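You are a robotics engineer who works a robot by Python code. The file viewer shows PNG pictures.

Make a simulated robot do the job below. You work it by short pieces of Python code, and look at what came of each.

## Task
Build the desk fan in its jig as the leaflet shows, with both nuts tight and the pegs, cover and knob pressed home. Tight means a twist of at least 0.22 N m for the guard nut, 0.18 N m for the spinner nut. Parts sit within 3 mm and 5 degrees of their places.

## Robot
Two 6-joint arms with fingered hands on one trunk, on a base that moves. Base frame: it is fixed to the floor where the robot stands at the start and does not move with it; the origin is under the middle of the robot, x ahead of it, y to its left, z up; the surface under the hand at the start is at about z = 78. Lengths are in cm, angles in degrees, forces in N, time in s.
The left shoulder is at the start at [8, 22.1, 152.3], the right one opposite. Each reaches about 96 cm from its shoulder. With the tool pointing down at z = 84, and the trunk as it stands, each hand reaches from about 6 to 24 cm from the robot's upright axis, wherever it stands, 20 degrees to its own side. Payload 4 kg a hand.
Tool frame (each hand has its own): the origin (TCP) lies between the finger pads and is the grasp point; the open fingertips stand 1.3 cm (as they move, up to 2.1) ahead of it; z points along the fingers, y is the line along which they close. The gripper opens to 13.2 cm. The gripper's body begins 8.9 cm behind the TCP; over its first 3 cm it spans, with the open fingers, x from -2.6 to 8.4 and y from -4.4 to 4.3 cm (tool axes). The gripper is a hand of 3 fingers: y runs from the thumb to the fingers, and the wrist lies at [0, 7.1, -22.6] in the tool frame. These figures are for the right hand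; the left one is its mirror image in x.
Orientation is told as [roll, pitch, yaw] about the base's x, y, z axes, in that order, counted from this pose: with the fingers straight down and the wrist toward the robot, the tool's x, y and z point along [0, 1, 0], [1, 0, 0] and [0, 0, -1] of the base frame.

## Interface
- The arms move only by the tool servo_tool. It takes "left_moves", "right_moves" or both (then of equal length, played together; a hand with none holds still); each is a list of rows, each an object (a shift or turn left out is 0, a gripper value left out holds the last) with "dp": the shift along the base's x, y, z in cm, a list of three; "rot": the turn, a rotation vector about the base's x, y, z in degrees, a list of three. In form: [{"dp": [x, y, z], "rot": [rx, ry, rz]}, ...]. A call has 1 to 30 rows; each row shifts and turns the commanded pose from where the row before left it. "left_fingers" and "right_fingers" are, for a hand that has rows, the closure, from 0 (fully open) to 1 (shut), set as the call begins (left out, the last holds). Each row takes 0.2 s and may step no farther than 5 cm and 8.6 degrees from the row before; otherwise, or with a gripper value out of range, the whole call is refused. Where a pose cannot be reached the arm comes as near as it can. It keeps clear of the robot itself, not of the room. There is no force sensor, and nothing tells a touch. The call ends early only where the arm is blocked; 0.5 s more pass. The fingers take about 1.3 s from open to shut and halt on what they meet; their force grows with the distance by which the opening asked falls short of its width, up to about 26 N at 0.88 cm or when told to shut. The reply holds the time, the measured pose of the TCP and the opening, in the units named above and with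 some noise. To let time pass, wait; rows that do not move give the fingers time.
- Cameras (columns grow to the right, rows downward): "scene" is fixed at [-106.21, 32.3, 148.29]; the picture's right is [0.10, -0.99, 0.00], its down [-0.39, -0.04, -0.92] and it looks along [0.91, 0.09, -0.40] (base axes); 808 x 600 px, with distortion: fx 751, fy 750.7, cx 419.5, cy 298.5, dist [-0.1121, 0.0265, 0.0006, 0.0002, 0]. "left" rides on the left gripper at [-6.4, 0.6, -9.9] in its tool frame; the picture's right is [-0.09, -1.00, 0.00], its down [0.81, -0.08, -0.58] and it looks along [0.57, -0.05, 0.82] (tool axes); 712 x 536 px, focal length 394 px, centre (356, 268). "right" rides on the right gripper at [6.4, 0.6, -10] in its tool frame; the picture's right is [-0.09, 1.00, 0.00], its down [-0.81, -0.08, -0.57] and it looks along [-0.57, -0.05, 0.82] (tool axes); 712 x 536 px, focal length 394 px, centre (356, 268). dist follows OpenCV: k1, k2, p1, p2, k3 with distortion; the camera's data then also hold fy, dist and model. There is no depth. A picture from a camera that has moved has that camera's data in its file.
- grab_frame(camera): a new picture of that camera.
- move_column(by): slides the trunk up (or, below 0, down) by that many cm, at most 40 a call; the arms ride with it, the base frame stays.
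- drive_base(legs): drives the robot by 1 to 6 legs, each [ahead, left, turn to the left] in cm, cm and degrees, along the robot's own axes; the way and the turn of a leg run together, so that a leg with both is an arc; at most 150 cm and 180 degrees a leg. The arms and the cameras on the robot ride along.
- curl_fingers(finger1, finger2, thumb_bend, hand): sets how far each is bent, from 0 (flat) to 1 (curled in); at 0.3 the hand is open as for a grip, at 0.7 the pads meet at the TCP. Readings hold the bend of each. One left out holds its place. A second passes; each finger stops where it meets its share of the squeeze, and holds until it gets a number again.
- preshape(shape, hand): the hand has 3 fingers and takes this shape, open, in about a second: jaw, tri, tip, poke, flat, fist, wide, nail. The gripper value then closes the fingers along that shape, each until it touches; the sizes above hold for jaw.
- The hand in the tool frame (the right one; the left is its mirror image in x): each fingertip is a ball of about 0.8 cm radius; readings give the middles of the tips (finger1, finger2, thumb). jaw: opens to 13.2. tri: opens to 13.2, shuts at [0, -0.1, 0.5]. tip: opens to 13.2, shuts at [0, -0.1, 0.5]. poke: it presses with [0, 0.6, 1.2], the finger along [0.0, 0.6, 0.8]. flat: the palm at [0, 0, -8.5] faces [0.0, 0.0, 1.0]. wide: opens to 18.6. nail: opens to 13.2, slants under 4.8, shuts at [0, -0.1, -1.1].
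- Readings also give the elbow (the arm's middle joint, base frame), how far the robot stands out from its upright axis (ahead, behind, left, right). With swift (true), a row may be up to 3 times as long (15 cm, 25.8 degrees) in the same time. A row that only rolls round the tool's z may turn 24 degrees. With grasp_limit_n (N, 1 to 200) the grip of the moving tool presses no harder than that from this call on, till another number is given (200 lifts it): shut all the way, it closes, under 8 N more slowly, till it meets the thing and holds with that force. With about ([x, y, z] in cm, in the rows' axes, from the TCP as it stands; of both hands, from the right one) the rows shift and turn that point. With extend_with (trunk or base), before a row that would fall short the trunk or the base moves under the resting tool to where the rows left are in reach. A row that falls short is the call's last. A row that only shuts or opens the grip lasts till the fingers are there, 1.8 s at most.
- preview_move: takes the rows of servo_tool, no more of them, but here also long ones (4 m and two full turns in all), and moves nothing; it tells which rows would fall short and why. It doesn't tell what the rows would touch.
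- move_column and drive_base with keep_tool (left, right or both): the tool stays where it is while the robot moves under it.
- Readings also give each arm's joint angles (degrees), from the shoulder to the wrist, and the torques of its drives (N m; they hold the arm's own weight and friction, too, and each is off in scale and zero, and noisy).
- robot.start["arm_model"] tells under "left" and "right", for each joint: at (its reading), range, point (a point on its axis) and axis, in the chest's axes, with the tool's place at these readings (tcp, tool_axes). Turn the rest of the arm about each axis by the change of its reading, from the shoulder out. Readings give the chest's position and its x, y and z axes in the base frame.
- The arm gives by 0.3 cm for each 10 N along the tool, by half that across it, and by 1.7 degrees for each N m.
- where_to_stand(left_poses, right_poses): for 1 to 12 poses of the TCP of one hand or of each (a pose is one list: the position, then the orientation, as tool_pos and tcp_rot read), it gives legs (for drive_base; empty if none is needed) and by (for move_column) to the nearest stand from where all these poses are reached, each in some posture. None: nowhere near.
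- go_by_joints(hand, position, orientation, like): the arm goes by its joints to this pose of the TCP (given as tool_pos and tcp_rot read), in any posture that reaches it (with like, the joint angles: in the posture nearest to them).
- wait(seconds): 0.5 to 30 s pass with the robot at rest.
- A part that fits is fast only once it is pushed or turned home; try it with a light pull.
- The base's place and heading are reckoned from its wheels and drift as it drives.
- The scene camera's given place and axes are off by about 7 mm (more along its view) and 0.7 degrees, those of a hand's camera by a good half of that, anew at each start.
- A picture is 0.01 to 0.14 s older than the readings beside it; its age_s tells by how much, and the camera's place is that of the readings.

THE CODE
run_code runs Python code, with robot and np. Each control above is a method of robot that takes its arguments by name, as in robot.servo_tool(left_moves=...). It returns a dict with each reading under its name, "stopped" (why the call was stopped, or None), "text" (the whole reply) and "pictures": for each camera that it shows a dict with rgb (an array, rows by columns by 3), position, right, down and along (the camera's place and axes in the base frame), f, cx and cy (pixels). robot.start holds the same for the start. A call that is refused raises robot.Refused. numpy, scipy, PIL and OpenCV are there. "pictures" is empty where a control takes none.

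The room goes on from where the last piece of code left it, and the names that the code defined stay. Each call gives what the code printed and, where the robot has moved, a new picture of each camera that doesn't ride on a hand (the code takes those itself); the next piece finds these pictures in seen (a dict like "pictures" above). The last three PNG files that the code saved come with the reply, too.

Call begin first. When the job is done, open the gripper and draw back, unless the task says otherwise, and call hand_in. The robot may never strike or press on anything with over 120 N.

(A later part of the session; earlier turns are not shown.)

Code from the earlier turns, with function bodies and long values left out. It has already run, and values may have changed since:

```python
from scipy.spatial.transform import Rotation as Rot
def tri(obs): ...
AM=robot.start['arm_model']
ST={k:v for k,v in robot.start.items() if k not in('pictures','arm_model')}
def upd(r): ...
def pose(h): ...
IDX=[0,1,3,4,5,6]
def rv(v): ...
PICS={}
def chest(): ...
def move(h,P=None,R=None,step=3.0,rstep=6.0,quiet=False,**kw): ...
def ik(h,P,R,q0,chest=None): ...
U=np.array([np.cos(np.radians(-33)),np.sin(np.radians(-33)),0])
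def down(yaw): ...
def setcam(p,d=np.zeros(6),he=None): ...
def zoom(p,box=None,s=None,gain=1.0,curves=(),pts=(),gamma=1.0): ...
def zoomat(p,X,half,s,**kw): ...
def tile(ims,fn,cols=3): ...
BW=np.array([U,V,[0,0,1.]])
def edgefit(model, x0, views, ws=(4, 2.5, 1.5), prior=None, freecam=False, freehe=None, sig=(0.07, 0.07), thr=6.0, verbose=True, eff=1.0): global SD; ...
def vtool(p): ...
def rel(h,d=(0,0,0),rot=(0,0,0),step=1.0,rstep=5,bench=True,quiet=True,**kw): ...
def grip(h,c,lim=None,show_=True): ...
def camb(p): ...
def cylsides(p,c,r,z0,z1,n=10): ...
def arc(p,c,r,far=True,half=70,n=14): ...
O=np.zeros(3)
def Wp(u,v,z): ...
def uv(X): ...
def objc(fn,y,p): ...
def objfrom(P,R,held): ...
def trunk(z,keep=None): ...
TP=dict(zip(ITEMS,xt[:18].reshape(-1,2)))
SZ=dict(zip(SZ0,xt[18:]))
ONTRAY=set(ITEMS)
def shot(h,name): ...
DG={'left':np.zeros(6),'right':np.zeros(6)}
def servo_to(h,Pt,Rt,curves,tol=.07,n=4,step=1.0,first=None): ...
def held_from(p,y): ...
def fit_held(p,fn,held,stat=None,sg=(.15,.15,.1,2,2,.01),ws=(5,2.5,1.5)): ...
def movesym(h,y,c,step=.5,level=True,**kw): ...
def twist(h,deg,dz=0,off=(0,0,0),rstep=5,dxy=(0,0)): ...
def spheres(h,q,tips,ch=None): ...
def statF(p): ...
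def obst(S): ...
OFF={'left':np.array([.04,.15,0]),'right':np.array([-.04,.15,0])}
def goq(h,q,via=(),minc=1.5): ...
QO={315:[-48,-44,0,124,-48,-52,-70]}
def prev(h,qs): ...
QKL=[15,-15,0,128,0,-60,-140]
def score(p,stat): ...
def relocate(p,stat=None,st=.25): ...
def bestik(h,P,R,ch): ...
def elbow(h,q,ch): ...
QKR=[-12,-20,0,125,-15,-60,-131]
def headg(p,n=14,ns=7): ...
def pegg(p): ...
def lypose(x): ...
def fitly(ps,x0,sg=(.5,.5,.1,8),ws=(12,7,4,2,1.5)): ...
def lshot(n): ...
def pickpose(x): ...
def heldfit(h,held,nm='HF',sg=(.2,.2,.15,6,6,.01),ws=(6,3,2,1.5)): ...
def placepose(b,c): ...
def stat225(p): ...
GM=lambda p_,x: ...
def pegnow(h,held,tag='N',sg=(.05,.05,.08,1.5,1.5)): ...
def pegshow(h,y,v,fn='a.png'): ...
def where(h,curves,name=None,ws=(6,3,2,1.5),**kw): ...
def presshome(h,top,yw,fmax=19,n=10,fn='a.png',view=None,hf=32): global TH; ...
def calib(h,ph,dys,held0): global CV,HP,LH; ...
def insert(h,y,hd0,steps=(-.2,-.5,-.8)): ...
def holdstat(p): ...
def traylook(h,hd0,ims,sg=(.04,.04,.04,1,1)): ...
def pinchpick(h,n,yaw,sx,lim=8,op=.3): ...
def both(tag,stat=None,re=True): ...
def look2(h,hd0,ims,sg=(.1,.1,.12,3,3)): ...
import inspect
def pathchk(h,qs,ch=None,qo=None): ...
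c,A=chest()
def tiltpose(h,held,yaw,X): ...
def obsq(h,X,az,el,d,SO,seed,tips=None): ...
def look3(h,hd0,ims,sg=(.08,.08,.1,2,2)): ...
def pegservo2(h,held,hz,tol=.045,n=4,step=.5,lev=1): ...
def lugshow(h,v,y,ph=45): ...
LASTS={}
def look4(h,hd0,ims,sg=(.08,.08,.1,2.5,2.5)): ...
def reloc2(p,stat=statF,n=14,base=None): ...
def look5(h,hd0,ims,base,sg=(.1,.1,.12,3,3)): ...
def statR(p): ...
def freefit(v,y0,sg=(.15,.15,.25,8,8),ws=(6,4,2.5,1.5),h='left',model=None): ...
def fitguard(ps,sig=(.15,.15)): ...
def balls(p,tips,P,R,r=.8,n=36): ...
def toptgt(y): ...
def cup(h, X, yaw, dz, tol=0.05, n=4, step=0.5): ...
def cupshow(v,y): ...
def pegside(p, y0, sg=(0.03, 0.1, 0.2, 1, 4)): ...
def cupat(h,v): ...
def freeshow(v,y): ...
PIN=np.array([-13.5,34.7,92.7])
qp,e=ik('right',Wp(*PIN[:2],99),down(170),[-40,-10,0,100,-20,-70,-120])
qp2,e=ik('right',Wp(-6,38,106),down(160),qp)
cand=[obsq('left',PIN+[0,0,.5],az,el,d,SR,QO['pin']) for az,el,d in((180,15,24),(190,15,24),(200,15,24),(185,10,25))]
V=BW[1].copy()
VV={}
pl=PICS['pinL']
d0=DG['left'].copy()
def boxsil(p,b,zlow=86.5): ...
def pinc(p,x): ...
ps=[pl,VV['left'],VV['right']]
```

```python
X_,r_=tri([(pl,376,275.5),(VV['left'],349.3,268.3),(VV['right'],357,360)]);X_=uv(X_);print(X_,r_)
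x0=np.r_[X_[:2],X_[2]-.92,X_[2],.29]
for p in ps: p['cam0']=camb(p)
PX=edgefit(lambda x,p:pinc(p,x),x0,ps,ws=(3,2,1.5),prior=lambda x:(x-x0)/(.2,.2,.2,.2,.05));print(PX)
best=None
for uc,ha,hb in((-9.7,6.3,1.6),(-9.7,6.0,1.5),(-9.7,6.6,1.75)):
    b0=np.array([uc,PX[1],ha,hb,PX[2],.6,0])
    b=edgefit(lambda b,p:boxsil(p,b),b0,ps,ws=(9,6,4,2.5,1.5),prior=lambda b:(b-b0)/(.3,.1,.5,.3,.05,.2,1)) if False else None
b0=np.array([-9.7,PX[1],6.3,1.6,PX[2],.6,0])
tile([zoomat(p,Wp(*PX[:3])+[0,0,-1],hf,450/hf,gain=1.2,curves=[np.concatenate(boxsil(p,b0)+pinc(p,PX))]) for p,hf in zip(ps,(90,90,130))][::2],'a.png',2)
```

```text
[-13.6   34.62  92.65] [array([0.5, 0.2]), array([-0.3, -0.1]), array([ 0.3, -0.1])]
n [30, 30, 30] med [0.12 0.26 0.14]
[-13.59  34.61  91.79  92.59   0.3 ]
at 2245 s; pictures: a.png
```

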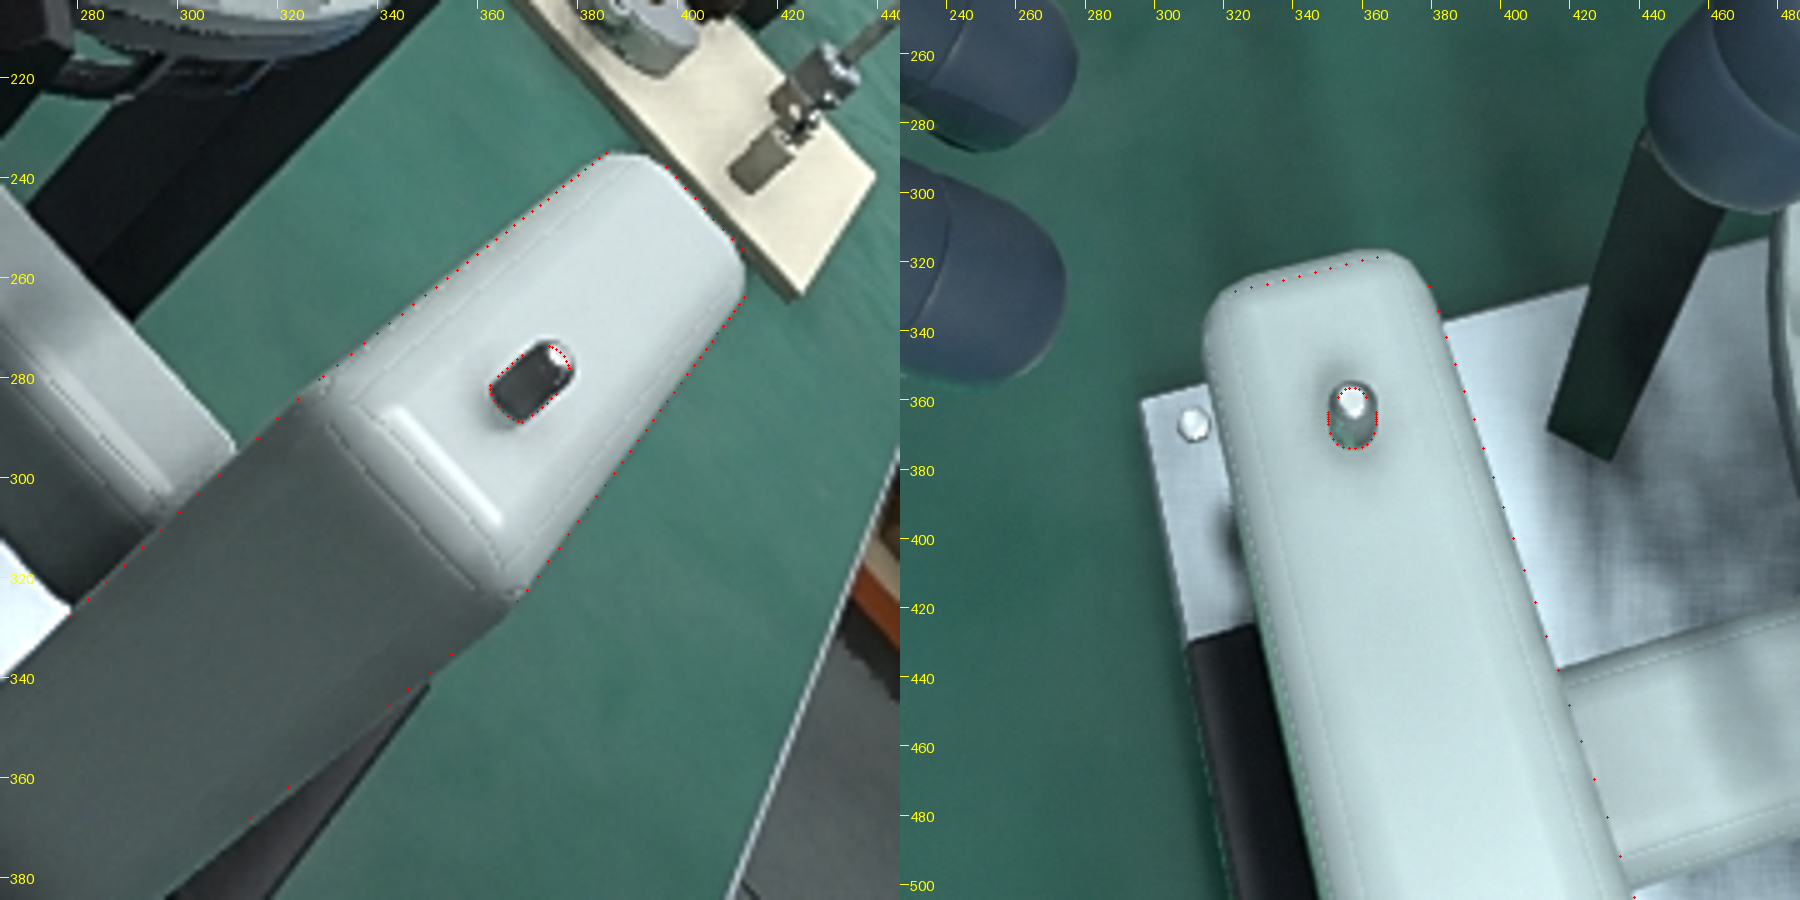

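```python
src=inspect.getsource(boxsil).replace('m@n1>0.02 and m@n2>0.02','m@n1>-0.08 and m@n2>-0.08');exec(src)
z0=np.r_[b0,PX]
zz=edgefit(lambda z,p:boxsil(p,z[:7])+pinc(p,z[7:])*3+statF(p),z0,ps,ws=(4,2.5,1.5),freecam=True,sig=(.3,.15),prior=lambda z:np.r_[(z-z0)/(.3,.1,.5,.3,.1,.2,1,.1,.1,.1,.1,.03),(z[4]-z[9])/.02])
BX=zz[:7];PX=zz[7:];print(BX,PX,[p['d'] for p in ps])
def statB(p):
    if 'cam0' not in p: p['cam0']=camb(p)
    return boxsil(p,BX)*2+statF(p)
print([round(score(p,lambda p:boxsil(p,BX))) for p in ps])
tile([zoomat(p,Wp(*PX[:3])+[0,0,-1],hf,300/hf,gain=1.2,curves=[np.concatenate(boxsil(p,BX)+pinc(p,PX))]) for p,hf in zip(ps,(80,80,100))],'a.png',3)
DGP={c_:VV[c_]['d'].copy() for c_ in VV}
rel('right',(0,0,4),step=2)
goq('right',QKR,via=[qp2])
pathchk('left',[ST['left_joint angles'],QKL])
if prev('left',[ST['left_joint angles'],QKL]): goq('left',QKL)
c,A=chest()
for ch in(152,148,144):
    C=(np.r_[c[:2],ch],A)
    for yaw in(135,150,165,180):
        q,e=ik('right',Wp(*TP['knob'],80.3),down(yaw),[-20,20,0,70,-20,-70,-110],C);S=spheres('right',q,[[1.2,2.7,.5],[-1.2,2.7,.5],[0,-2.8,.4]],C);rg=np.array(AM['right']['range'])
        print(ch,yaw,q.round(),round(e,2),'margin',np.minimum(q-rg[:,0],rg[:,1]-q)[IDX].min().round(),'obst %.1f'%obst(S[24:]))
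print(SZ)
```

```text
Traceback (most recent call last):
  File "code344", line 3, in <module>
    zz=edgefit(lambda z,p:boxsil(p,z[:7])+pinc(p,z[7:])*3+statF(p),z0,ps,ws=(4,2.5,1.5),freecam=True,sig=(.3,.15),prior=lambda z:np.r_[(z-z0)/(.3,.1,.5,.3,.1,.2,1,.1,.1,.1,.1,.03),(z[4]-z[9])/.02])
  File "code25", line 62, in edgefit
    s=least_squares(f,z,diff_step=None,x_scale=.1,max_nfev=15);z=s.x
  File "code25", line 56, in f
    r=np.concatenate(raw(z))/sc;r=np.sign(r)*np.sqrt(np.log1p(r*r))*WT*eff
                     ~~~^^^
  File "code25", line 51, in raw
    C=np.concatenate([sp(c)[0] for c in model(z[:nx],p)])[ok]
      ~~~~~~~~~~~~~~~~~~~~~~~~~~~~~~~~~~~~~~~~~~~~~~~~~~~^^^^
IndexError: boolean index did not match indexed array along axis 0; size of axis is 1130 but size of corresponding boolean axis is 1144
at 2245 s; pictures: none, as the robot has not moved
```

```python
def boxedges(b,zlow=86.5):
    uc,vc,ha,hb,zt,rho,yw=b;c_,s_=np.cos(np.radians(yw)),np.sin(np.radians(yw));ex=np.array([c_,s_,0]);ey=np.array([-s_,c_,0]);ez=np.array([0,0,1.]);C0=np.array([uc,vc,0]);a_=ha-rho;b_=hb-rho;z_=zt-rho;E_=[]
    for s in(1,-1):
        E_.append((C0+s*b_*ey+z_*ez-a_*ex,C0+s*b_*ey+z_*ez+a_*ex,s*ey,ez,30))
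        E_.append((C0+s*a_*ex+z_*ez-b_*ey,C0+s*a_*ex+z_*ez+b_*ey,s*ex,ez,10))
        for t in(1,-1): E_.append((C0+s*a_*ex+t*b_*ey+zlow*ez,C0+s*a_*ex+t*b_*ey+z_*ez,s*ex,t*ey,14))
    return E_
def silnrm(A_,B_,rho,cam,sg):
    d=(B_-A_)/np.linalg.norm(B_-A_);w=cam-A_;w=w-d*(w@d);D=np.linalg.norm(w);w=w/D;return w*rho/D+sg*np.cross(d,w)*np.sqrt(1-rho*rho/D/D)
def boxsil(p,b):
    if 'bsel' not in p:
        p['bsel']=[(i,sg) for i,(A_,B_,n1,n2,n) in enumerate(boxedges(b)) for sg in(1,-1) for m in[silnrm(A_,B_,b[5],camb(p),sg)] if m@n1>-.08 and m@n2>-.08 and m@(n1+n2)>.5]
    E_=boxedges(b);cam=camb(p)
    return [(np.linspace(E_[i][0],E_[i][1],E_[i][4])+b[5]*silnrm(E_[i][0],E_[i][1],b[5],cam,sg))@BW+O for i,sg in p['bsel']]
z0=np.r_[b0,PX]
zz=edgefit(lambda z,p:boxsil(p,z[:7])+pinc(p,z[7:])*3+statF(p),z0,ps,ws=(4,2.5,1.5),freecam=True,sig=(.3,.15),prior=lambda z:np.r_[(z-z0)/(.3,.1,.5,.3,.1,.2,1,.1,.1,.1,.1,.03),(z[4]-z[9])/.02])
BX=zz[:7];PX=zz[7:];print(BX,PX,[p['d'] for p in ps])
def statB(p): return boxsil(p,BX)*2+statF(p)
print([round(score(p,lambda p:boxsil(p,BX))) for p in ps])
tile([zoomat(p,Wp(*PX[:3])+[0,0,-1],hf,300/hf,gain=1.2,curves=[np.concatenate(boxsil(p,BX)+pinc(p,PX))]) for p,hf in zip(ps,(80,80,100))],'a.png',3)
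DGP={c_:VV[c_]['d'].copy() for c_ in VV}
rel('right',(0,0,4),step=2)
goq('right',QKR,via=[qp2])
pathchk('left',[ST['left_joint angles'],QKL])
if prev('left',[ST['left_joint angles'],QKL]): goq('left',QKL)
c,A=chest()
for ch in(152,148,144):
    C=(np.r_[c[:2],ch],A)
    for yaw in(135,150,165,180):
        q,e=ik('right',Wp(*TP['knob'],80.3),down(yaw),[-20,20,0,70,-20,-70,-110],C);S=spheres('right',q,[[1.2,2.7,.5],[-1.2,2.7,.5],[0,-2.8,.4]],C);rg=np.array(AM['right']['range'])
        print(ch,yaw,q.round(),round(e,2),'margin',np.minimum(q-rg[:,0],rg[:,1]-q)[IDX].min().round(),'obst %.1f'%obst(S[24:]))
print(SZ)
```

```text
n [780, 777, 327] med [0.32 0.35 0.17]
[-9.71 34.62  6.57  1.65 91.8   0.94  0.13] [-13.57  34.61  91.79  92.49   0.3 ] [array([-0.05,  0.14,  0.03, -0.08,  0.01, -0.09]), array([-0.23,  0.25, -0.07,  0.05, -0.05, -0.12]), array([-0.36, -0.06, -0.22, -0.01, -0.16, -0.02])]
[77, 51, 50]
right path gap 7.1 obst 6.6
left ['gap 28.2 obst 7.4']
7 every row is in reach
left path gap 28.2 obst 7.4
152 135 [-14.  32.   0.  31. -46. -50. -93.] 0.0 margin 29.0 obst 5.0
152 150 [ -12.   27.    0.   39.  -41.  -42. -112.] 0.0 margin 37.0 obst 5.0
152 165 [ -11.   24.    0.   44.  -30.  -35. -134.] 0.0 margin 38.0 obst 5.0
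152 180 [  -9.   23.    0.   46.  -12.  -30. -162.] 0.0 margin 10.0 obst 5.0
148 135 [ -14.   25.    0.   49.  -41.  -58. -104.] 0.0 margin 47.0 obst 5.0
148 150 [ -12.   22.    0.   54.  -35.  -50. -120.] 0.0 margin 52.0 obst 5.0
148 165 [ -11.   20.    0.   57.  -25.  -43. -141.] 0.0 margin 31.0 obst 5.0
148 180 [  -9.   19.    0.   59.  -10.  -39. -165.] 0.0 margin 7.0 obst 5.0
144 135 [ -14.   23.    0.   60.  -38.  -65. -110.] 0.0 margin 50.0 obst 5.0
144 150 [ -12.   20.    0.   64.  -32.  -57. -126.] 0.0 margin 46.0 obst 5.0
144 165 [ -11.   18.    0.   67.  -22.  -50. -145.] 0.0 margin 27.0 obst 5.0
144 180 [  -9.   17.    0.   69.   -8.  -46. -167.] 0.0 margin 5.0 obst 5.0
{'zt': np.float64(78.66753912854193), 'nut_r': np.float64(2.4696151167275864), 'nut_ri': np.float64(1.3348300341538952), 'nut_z': np.float64(80.036333408873), 'spin_r': np.float64(1.4517928935642959), 'spin_z': np.float64(80.20877540675944), 'sp_r': np.float64(0.8905760005009591), 'sp_ri': np.float64(0.4058989411959949), 'sp_z': np.float64(79.62965418348675), 'peg_r': np.float64(0.6902730392268482), 'peg_z0': np.float64(80.07015411195613), 'peg_z': np.float64(81.44039423956245), 'hold_r': np.float64(0.7493639977672454), 'knob_r': np.float64(1.228362012227021), 'knob_z': np.float64(80.19768215115813), 'cov_r': np.float64(2.4009882687270077), 'cov_z0': np.float64(79.52256609491442), 'cov_z': np.float64(80.31228600642652), 'e0': np.float64(-10.724598495251618), 'e1': np.float64(12.6), 'e2': np.float64(65.3), 'e3': np.float64(80.7557195315586), 'ta': np.float64(0.022259497155030946)}
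at 2252 s; pictures: scene, a.png
```

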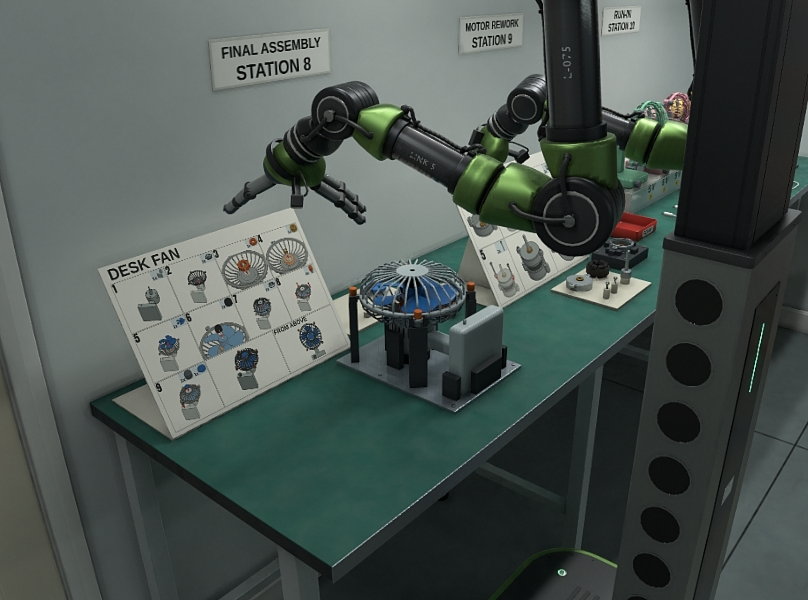

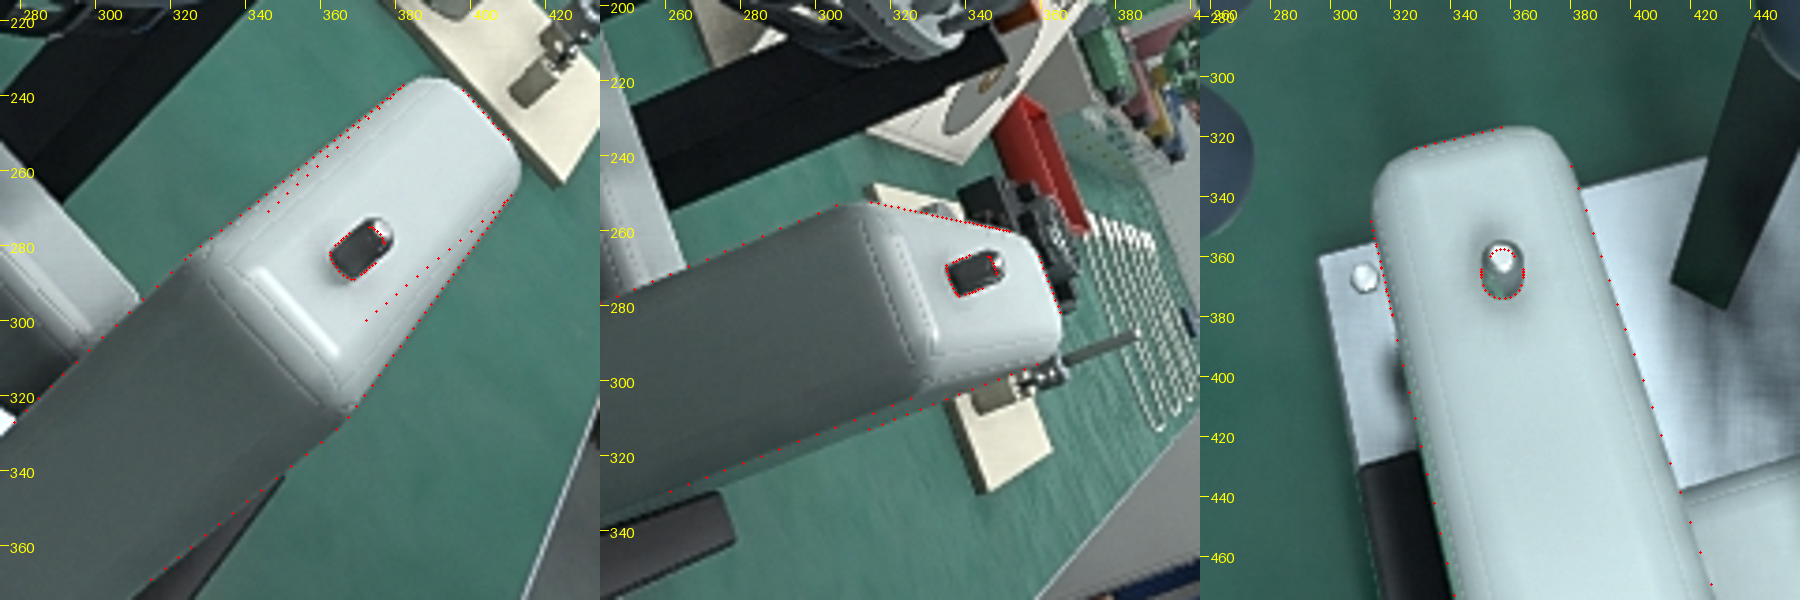

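```python
PINX=np.array([PX[0],PX[1],92.66]);BOXZ=91.79
CH=147
qk,e=ik('right',Wp(*TP['knob'],88+157.6-CH),down(150),[-12,20,0,64,-32,-57,-126]);print(qk,e)
pathchk('right',[ST['right_joint angles'],qk])
goq('right',qk)
for ch in(157,152,CH):
    C=(np.r_[c[:2],ch],A);print(ch,[round(obst(spheres(h_,ST[h_+'_joint angles'],ST[h_+'_fingertips'],C)),1) for h_ in('left','right')])
trunk(CH)
grip('right',1-4.2/13.2,12)
p=shot('right','t');p['d']=np.array([.15,.19,-.17,0,0,0]);setcam(p,p['d']);relocate(p,holdstat)
print(uv(vtool(p)[0]))
tile([zoom(p,(156,150,556,536),2.6,gain=1.3,curves=[np.concatenate(holdstat(p))])],'a.png',1)
```

```text
[ -12.47   18.77    0.     73.74  -29.24  -64.27 -130.73] 2.2197250857090513e-14
right ['gap 27.9 obst 8.0']
right path gap 27.9 obst 8.0
157 [np.float64(16.0), np.float64(9.0)]
152 [np.float64(12.0), np.float64(8.4)]
147 [np.float64(8.2), np.float64(4.3)]
chest [0.44, 8.32, 146.86] L [-32.08  54.93 100.91] R [ 9.59 70.06 87.69] []
grip 0.6818181818181818 open 4.19 [0.57, 0.57, 0.58] [[1.24, 2.91, 0.53], [-1.19, 2.83, 0.47], [-0.02, -3.03, 0.39]]
right d [ 0.21  0.14 -0.03  0.08  0.18  0.02] [124, 124, 124, 124, 124, 124, 124, 124, 124, 123]
[ 9.75 70.32 87.59]
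at 2258 s; pictures: scene, a.png
```

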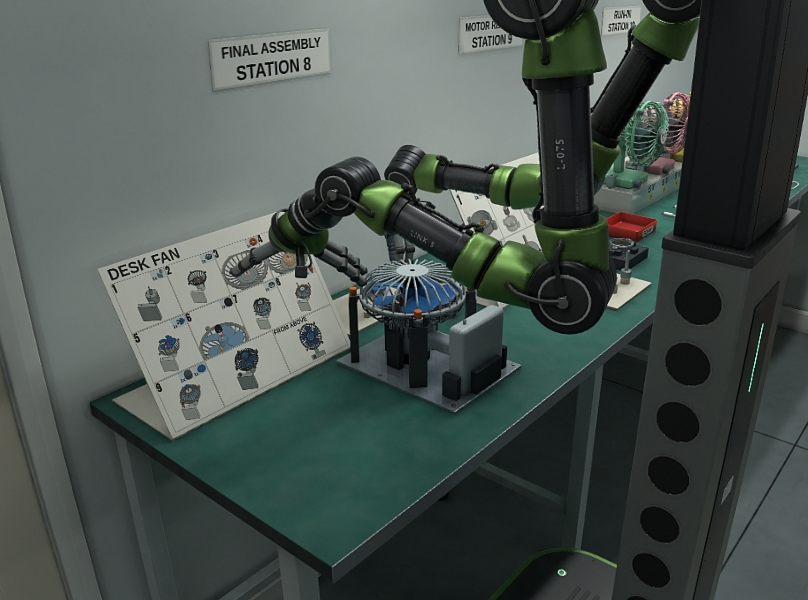

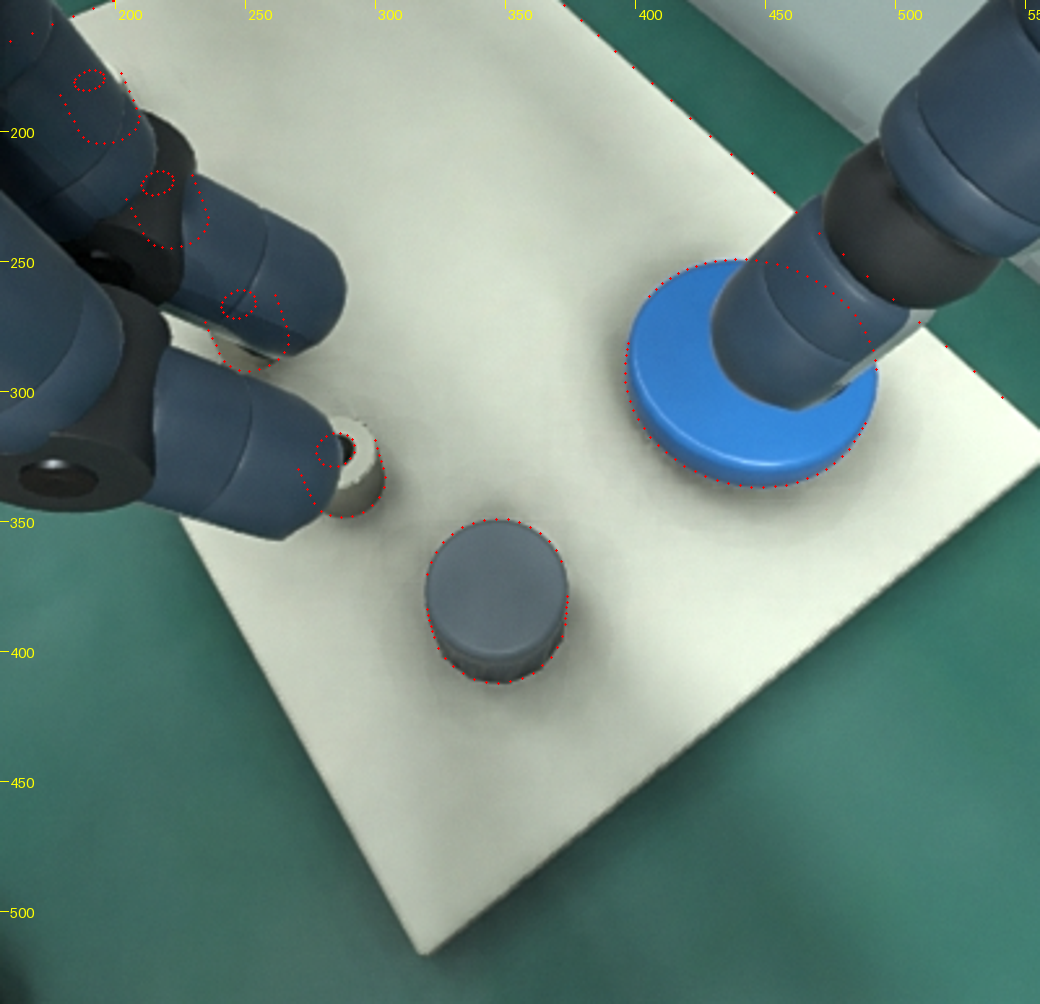

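```python
h='right';grip(h,1-3.6/13.2,12)
R=down(163);off=np.array([-.02,.15,0])
P,R_,p=servo_to(h,Wp(*TP['knob'],84.5)-R@off,R,holdstat,tol=.15,n=2,step=.9)
P,R_,p=servo_to(h,Wp(*TP['knob'],82.3)-R@off,R,holdstat,tol=.1,n=3,step=.6,first=(P,R_,p))
P,R_,p=servo_to(h,Wp(*TP['knob'],80.45)-R@off,R,holdstat,tol=.08,n=4,step=.45,first=(P,R_,p))
tile([zoom(p,(236,200,476,400),4,gain=1.5,curves=[np.concatenate(holdstat(p))])],'a.png',1)
```

```text
grip 0.7272727272727273 open 3.68 [0.59, 0.59, 0.59] [[1.19, 2.63, 0.5], [-1.21, 2.6, 0.5], [-0.02, -2.69, 0.34]]
 err [-0.02  0.45  3.08] [ -0.19   0.14 -13.12]
 err [-0.    0.    0.09] [ 0.07 -0.14  0.  ]
 err [-0.    0.    2.29] [ 0.07 -0.14  0.  ]
 err [ 0.03 -0.03 -0.04] [ 0.11 -0.17 -0.01]
 err [ 0.03 -0.03  1.81] [ 0.11 -0.17 -0.01]
 err [-0.05 -0.09 -0.07] [-0.29  0.2  -0.03]
 err [ 0.07 -0.    0.05] [-0.02 -0.22 -0.03]
 err [-0.05  0.03 -0.03] [ 0.31  0.08 -0.02]
at 2268 s; pictures: scene, a.png
```

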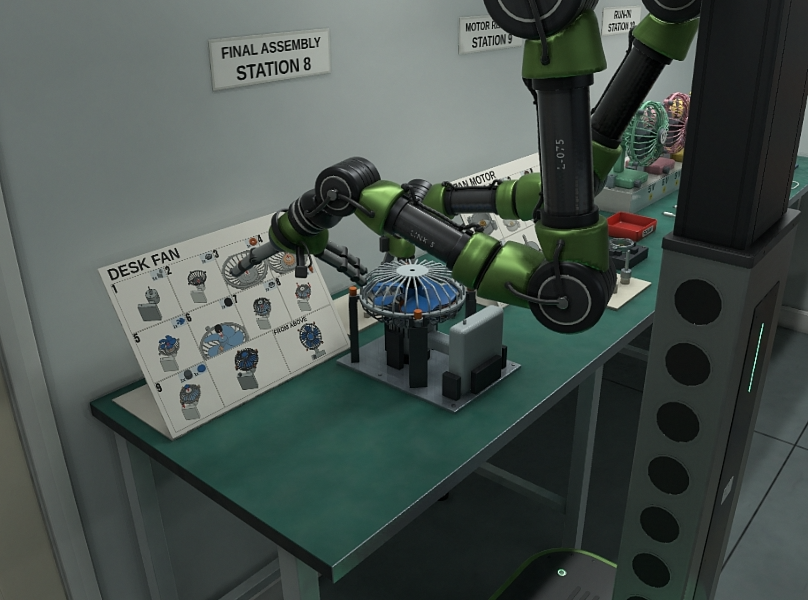

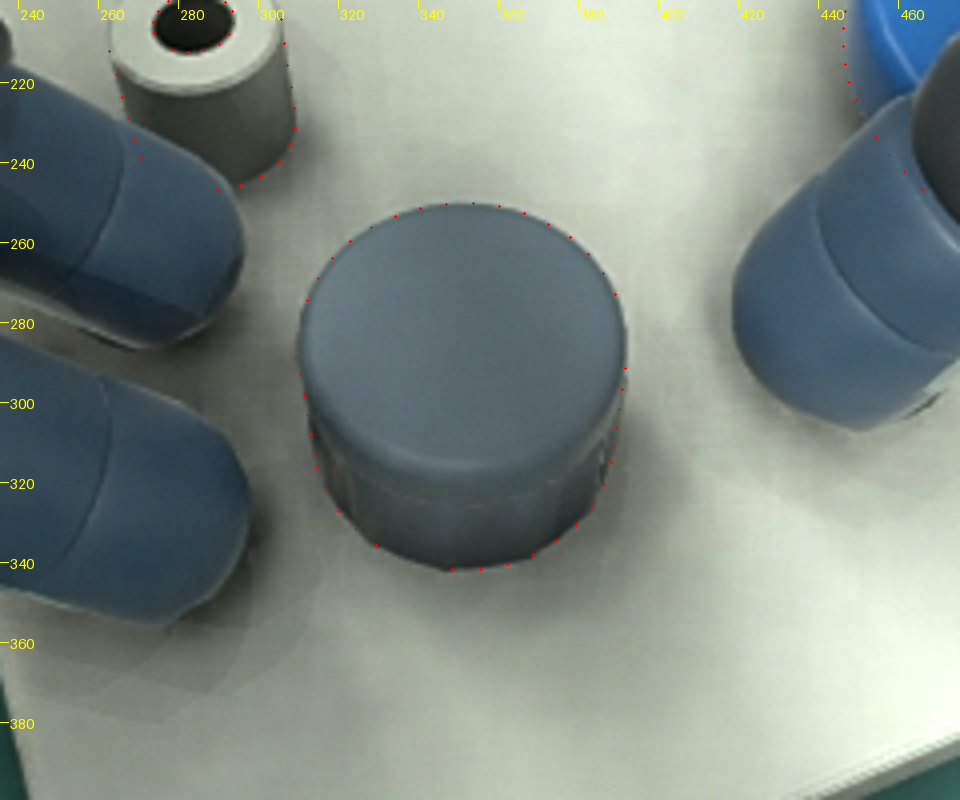

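```python
KR=1.228;KH=1.53
def knobc(p):
    cz=camb(p)[2]
    return cylsides(p,[0,0],KR,.12,KH-.25,7)+[arc(p,[0,0,KH-.04],KR-.04,cz>KH,70,18),arc(p,[0,0,0],KR,cz<0,70,18)]
grip(h,1-2.7/13.2,12);grip(h,1,12);upd(robot.wait(seconds=.7));ONTRAY.discard('knob')
P,R_,p0=where(h,holdstat,name='k0')
HK=held_from(p0,np.r_[TP['knob'],SZ['zt'],0,0,0]);print(HK[0])
rel(h,(0,0,2),step=.4)
P,R_,p=where(h,holdstat,name='k1');print(ST['right_fingertips'],ST['right_opening'])
tile([zoom(q_,(266,210,446,380),4.5,gain=1.5,curves=[np.concatenate(objc(knobc,objfrom(*vtool(q_),HK),q_))]) for q_ in(p0,p)],'a.png',2)
```

```text
grip 0.7954545454545454 open 2.59 [0.62, 0.62, 0.62] [[1.2, 2.15, 0.48], [-1.24, 2.08, 0.65], [0.0, -2.33, 0.38]]
grip 1 open 1.6 [0.65, 0.65, 0.65] [[1.19, 1.63, 0.43], [-1.18, 1.56, 0.48], [0.0, -1.66, 0.37]]
[0.05 0.18 1.75]
[[1.11, 1.58, 0.53], [-1.18, 1.56, 0.48], [-0.01, -1.71, 0.42]] 1.64
at 2273 s; pictures: scene, a.png
```

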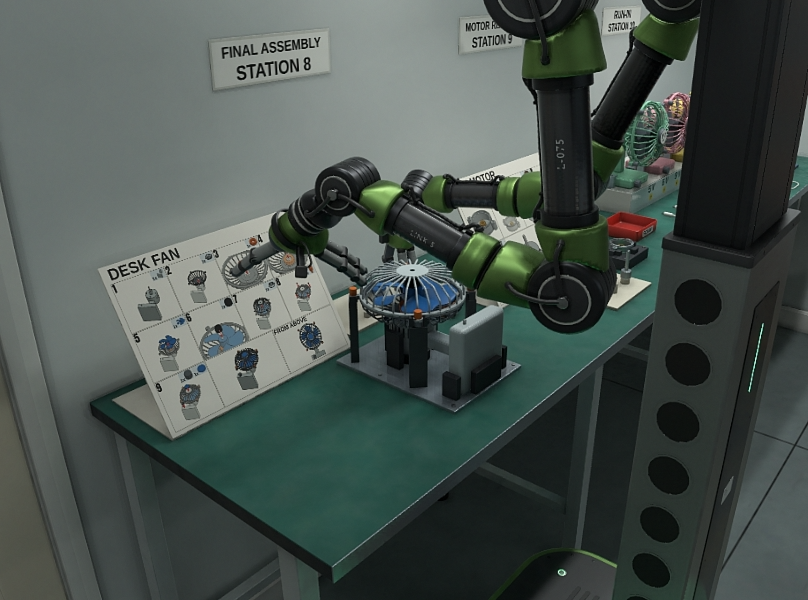

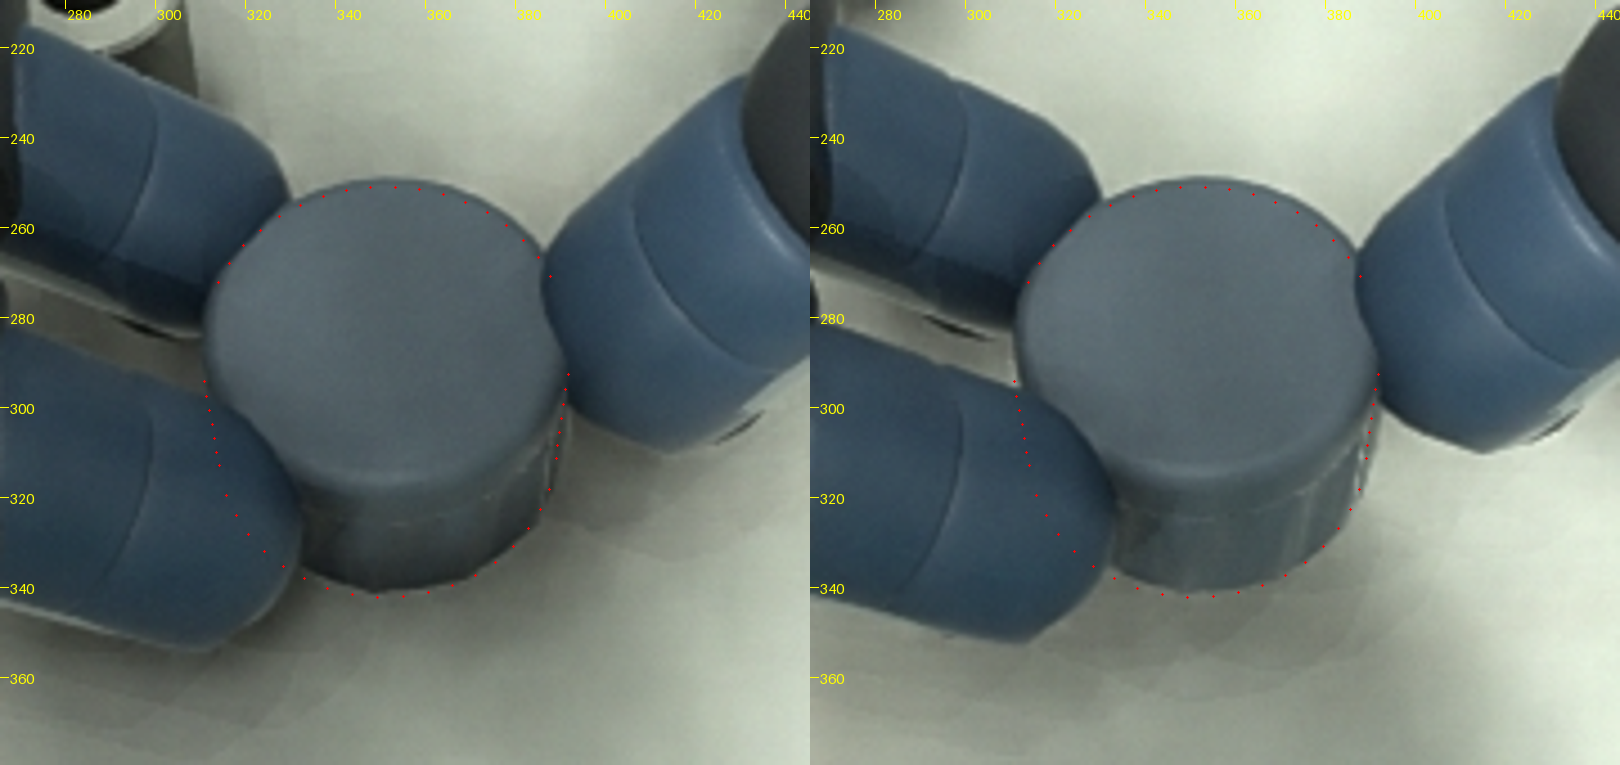

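```python
HK,_=fit_held(p,knobc,HK,ws=(3,2,1.5),sg=(.1,.1,.05,1.5,1.5,.01))
rel(h,(0,0,100-10.7-uv(pose(h)[0])[2]),step=1.8);trunk(157.6)
way=[((10,52,101),160),((4,38,102),160),((-6,35,102),165),((PINX[0],PINX[1],102),170)]
qs=[np.array(ST['right_joint angles'])]
for X_,yw in way:
    q,e=ik(h,Wp(*X_),down(yw),qs[-1]);qs.append(q);print(q.round(),round(e,3))
pathchk(h,qs)
if prev(h,qs):
    for X_,yw in way: move(h,Wp(*X_),down(yw),step=2.2,rstep=4,quiet=True)
pathchk('left',[ST['left_joint angles'],QO['pin']])
goq('left',QO['pin'])
STATS={'left':statB,'right':statB};LASTS.clear()
for c_ in('left','right'):
    p=shot(c_,'t');p['d']=DGP[c_].copy();setcam(p,p['d']);relocate(p,statB,st=.15)
v=both('K0');y=objfrom(*vtool(v[h]),HK);print(y)
tile([zoomat(v['left'],Wp(*y[:3]),45,8,gain=2.2,curves=[np.concatenate(objc(knobc,y,v['left']))]),zoom(v['right'],(266,230,446,410),4,gain=1.4,curves=[np.concatenate(objc(knobc,y,v['right'])+pinc(v['right'],PX))])],'a.png',2)
```

```text
n [26] med [0.16]
held [0.05 0.12 1.65] axis [ -0.17  -0.09 -57.3 ] pose [ 9.71 69.84 80.8   0.18 -0.08 -0.01]
chest [0.49, 8.4, 157.59] L [-32.08  55.05 111.6 ] R [ 9.54 69.66 99.91] []
[ -17.   -9.    0.  112.  -25.  -71. -140.] 0.0
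[ -44.  -24.    0.  125.  -36.  -83. -117.] 0.0
[ -62.  -14.    0.  118.  -39.  -93. -108.] 0.0
[ -68.   -5.    0.  109.  -39.  -94. -108.] 0.0
right ['gap 26.9 obst 8.7', 'gap 21.4 obst 7.0', 'gap 11.5 obst 7.0', 'gap 4.9 obst 6.6']
11 every row is in reach
left ['gap 5.3 obst 7.4']
left path gap 5.3 obst 7.4
left d [-0.23  0.1  -0.12 -0.06 -0.16 -0.16] [363, 363, 358, 360, 321, 362, 362, 360, 361, 363]
right d [-0.25 -0.06  0.02 -0.03 -0.07  0.02] [255, 253, 254, 152, 255, 254, 167, 254, 123, 254]
[-13.56  34.31 100.34   0.09  -0.09   7.06]
at 2291 s; pictures: scene, a.png
```

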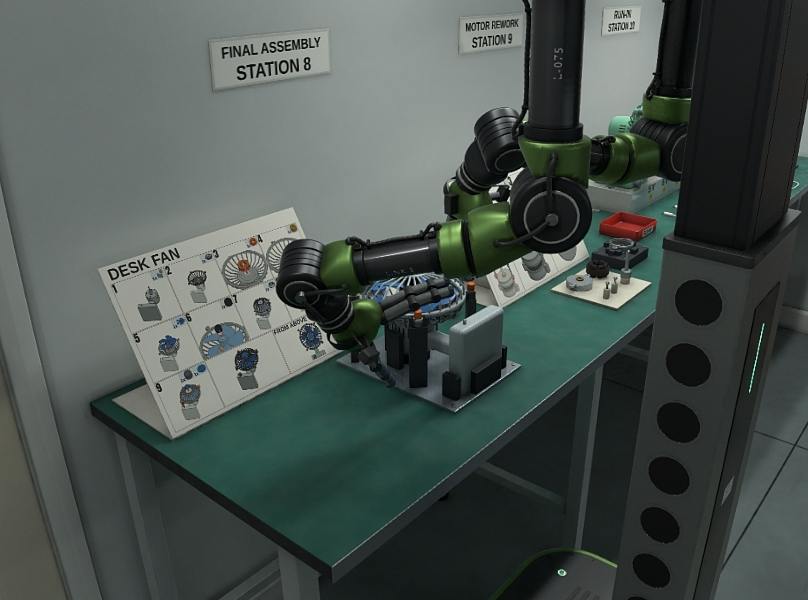

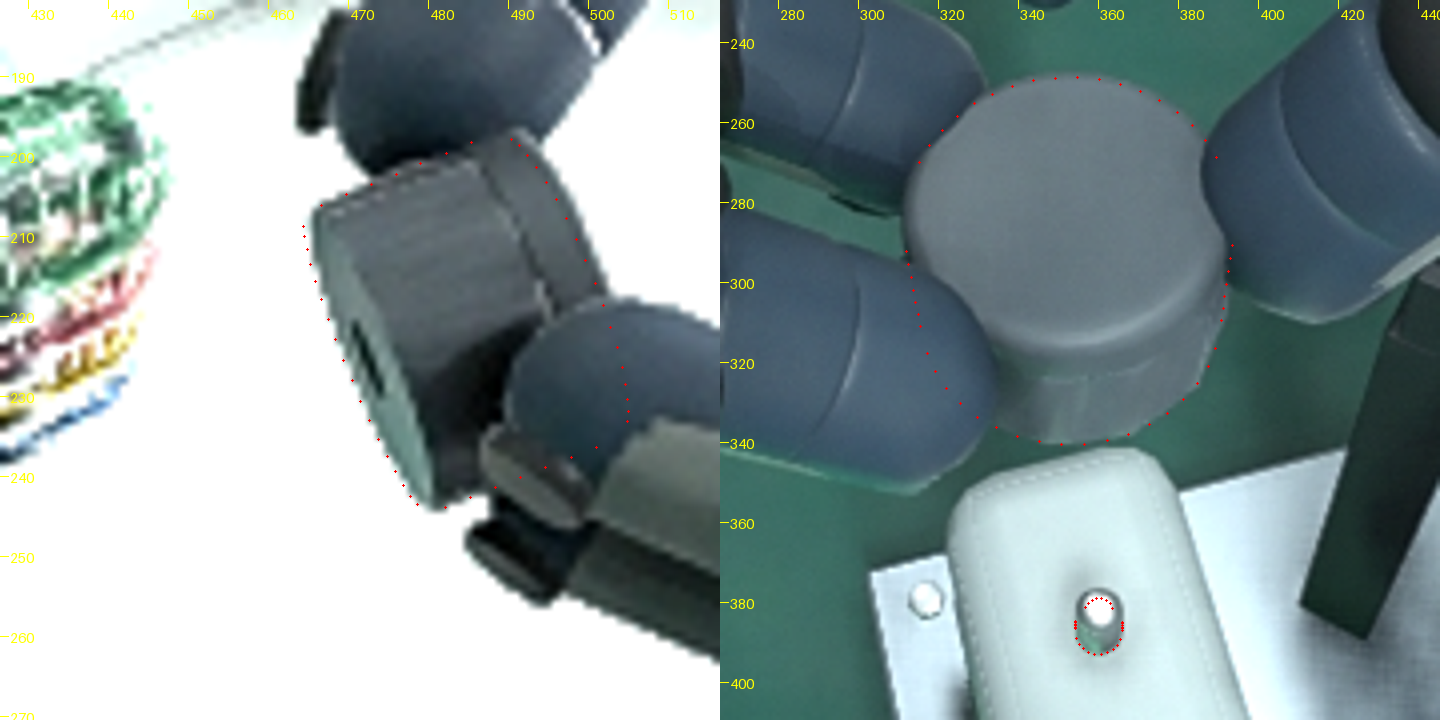

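```python
def fitobj(h,VS,held,fn,sg=(.1,.1,.1,2,2),ws=(3,2,1.5),verbose=True):
    TL={id(p):vtool(v[h]) for v in VS for p in v.values()};ps=[p for v in VS for p in v.values()]
    def hd(x): return held[0]+x[:3],Rot.from_rotvec([x[3],x[4],0],degrees=True).as_matrix()@held[1]
    x=edgefit(lambda x,p:objc(fn,objfrom(*TL[id(p)],hd(x)),p),np.zeros(5),ps,ws=ws,prior=lambda x:x/sg,verbose=verbose)
    H_=hd(x)
    if verbose: print('held',H_[0],'axis',H_[1][:,2]*57.3)
    return H_
def knobc2(p):
    cz=camb(p)[2]
    return cylsides(p,[0,0],KR,.1,.55,5)+[arc(p,[0,0,KH-.04],KR-.04,cz>KH,50,16),arc(p,[0,0,0],KR,cz<0,65,20)]
movesym(h,y,[PINX[0],PINX[1],94.5],step=1.2,rstep=2)
OFF['right']=HK[0].copy();CK=[];LASTS.clear()
for i,d in enumerate((0,30,-55)):
    if d: twist(h,d,off=OFF[h],rstep=6)
    CK.append(both('C%d'%i));print([round(score(p,statB)) for p in CK[-1].values()])
twist(h,25,off=OFF[h],rstep=6)
HK=fitobj(h,CK,HK,knobc2,ws=(4,2.5,1.5))
def pairshow(v,y,fn,X,hl=40,hr=75,extra=None,S_=330):
    return [zoomat(v[c_],Wp(*X),hf,S_/2/hf,gain=g,curves=[np.concatenate(objc(fn,y,v[c_])+(extra(v[c_]) if extra else []))]) for c_,hf,g in(('left',hl,1.5),('right',hr,1.4))]
ims=[]
for v in CK:
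    y=objfrom(*vtool(v[h]),HK);ims+=pairshow(v,y,knobc2,y[:3]-[0,0,.5],hl=45,extra=lambda p:pinc(p,PX),S_=520)
tile(ims[::2]+ims[1::2],'a.png',3)
```

```text
[365, 114]
[357, 100]
[358, 118]
n [40, 28, 46, 29, 37, 28] med [0.84 0.51 0.31 0.62 0.13 1.03]
held [0.03 0.11 1.67] axis [  0.35   1.98 -57.26]
at 2302 s; pictures: scene, a.png
```

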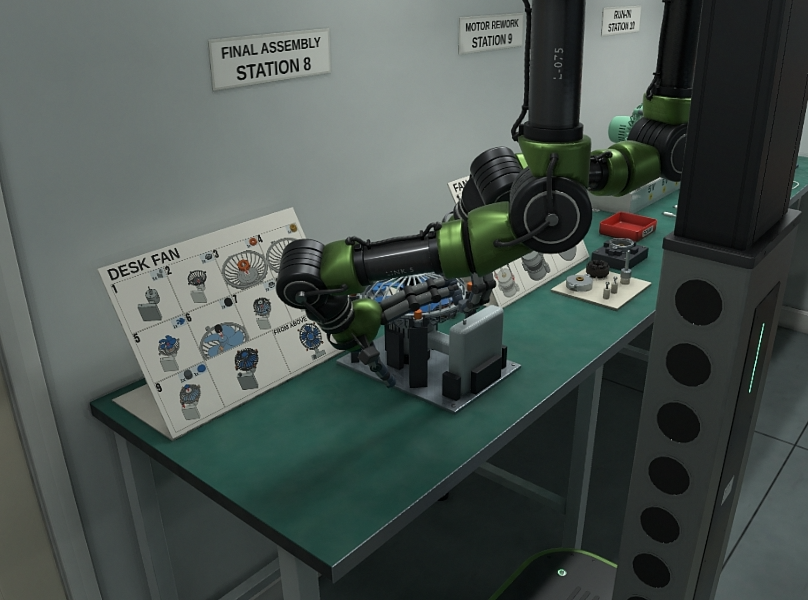

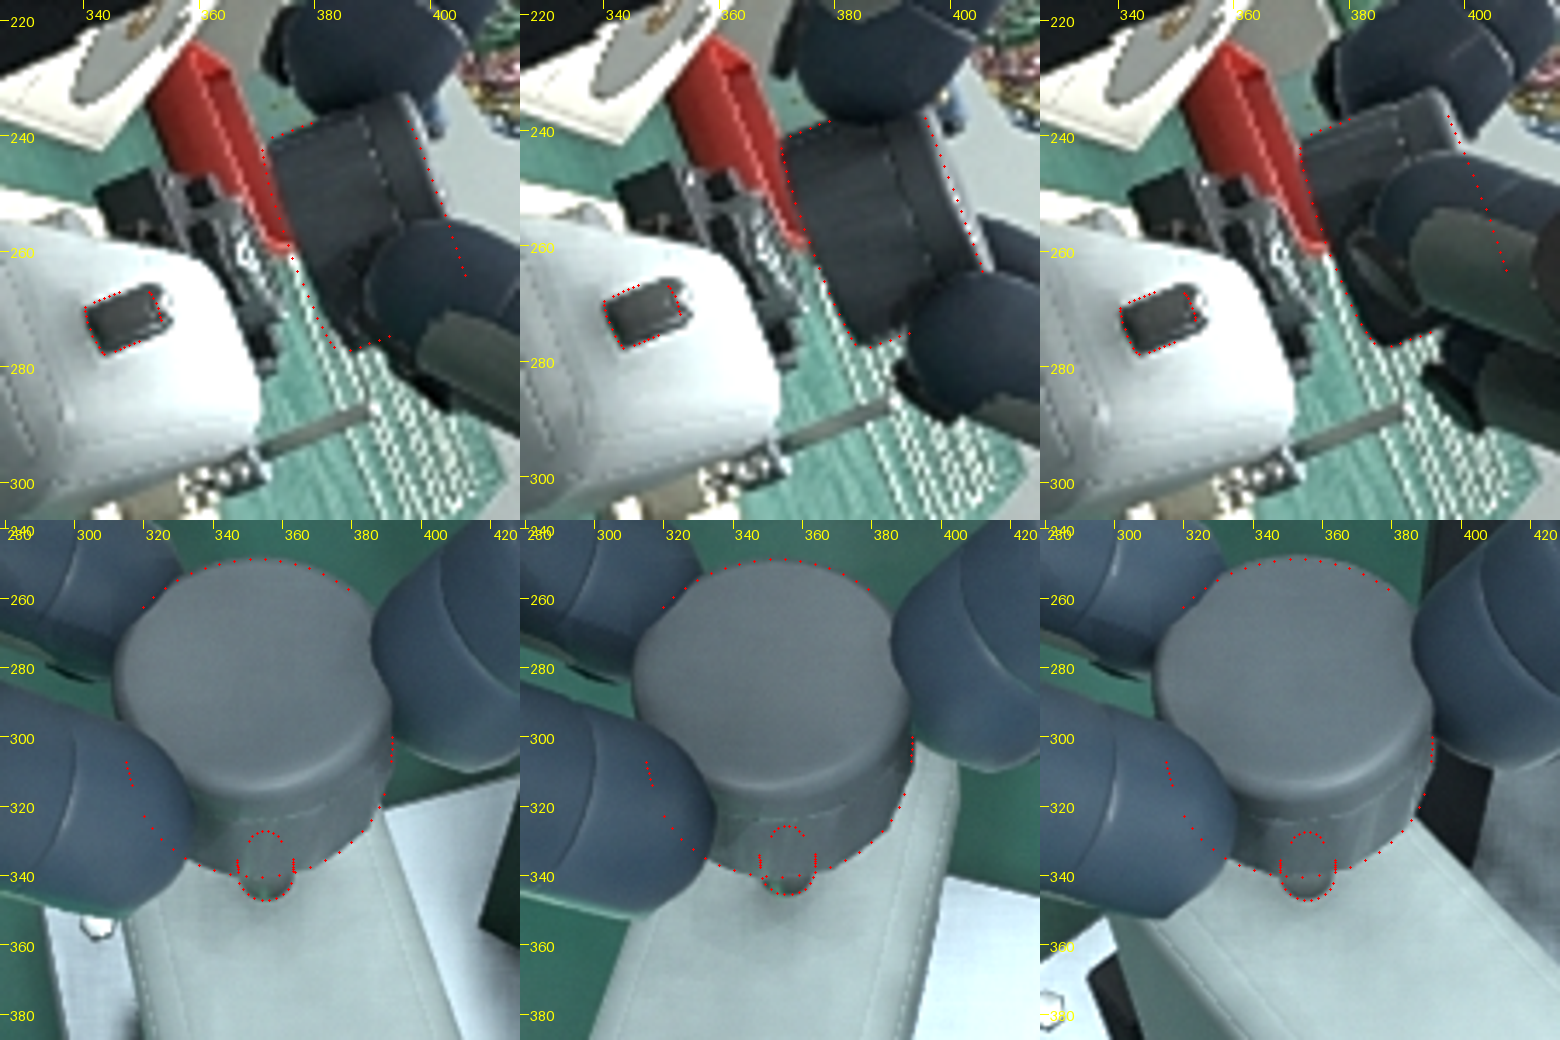

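```python
def objservo(h,held,fn,X,tol=.045,n=4,step=.5,sg=(.05,.05,.06,1,1)):
    for i in range(n):
        v=both('N');held=fitobj(h,[v],held,fn,sg=sg,verbose=False)
        y=objfrom(*vtool(v[h]),held);a=rv(y[3:])[:,2];e=y[:3]-X
        print('  err',e,'lean',a[:2]*57.3,'held',held[0],held[1][:2,2]*57.3,[round(score(p,STATS[c])) for c,p in v.items()])
        if np.hypot(*e[:2])<tol and abs(e[2])<.12 and np.hypot(*a[:2])<.022 or i==n-1: break
        if np.hypot(*a[:2])>.022: movesym(h,y,X,step=step,rstep=2)
        else: rel(h,-e,step=step)
    return y,v,held
y,v,HK=objservo(h,HK,knobc2,PINX+[0,0,.35],n=5,step=.4)
tile(pairshow(v,y,knobc2,y[:3],hl=36,hr=65,extra=lambda p:pinc(p,PX)+boxsil(p,BX),S_=800),'a.png',2)
```

```text
err [ 0.   -0.08  1.38] lean [ 1.25 -1.21] held [0.02 0.11 1.62] [1.37 0.66] [358, 118]
  err [-0.01  0.02  0.06] lean [-3.09 -0.52] held [0.08 0.13 1.57] [-1.69  1.82] [341, 96]
  err [ 0.03 -0.06 -0.01] lean [-0.57 -0.66] held [0.07 0.13 1.56] [-1.98  2.58] [335, 96]
  err [-0.05  0.02 -0.06] lean [-1.08 -0.32] held [0.08 0.15 1.56] [-2.57  2.3 ] [337, 103]
  err [-0.06  0.04 -0.  ] lean [-0.86 -0.48] held [0.08 0.14 1.56] [-2.31  2.42] [339, 98]
at 2310 s; pictures: scene, a.png
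```

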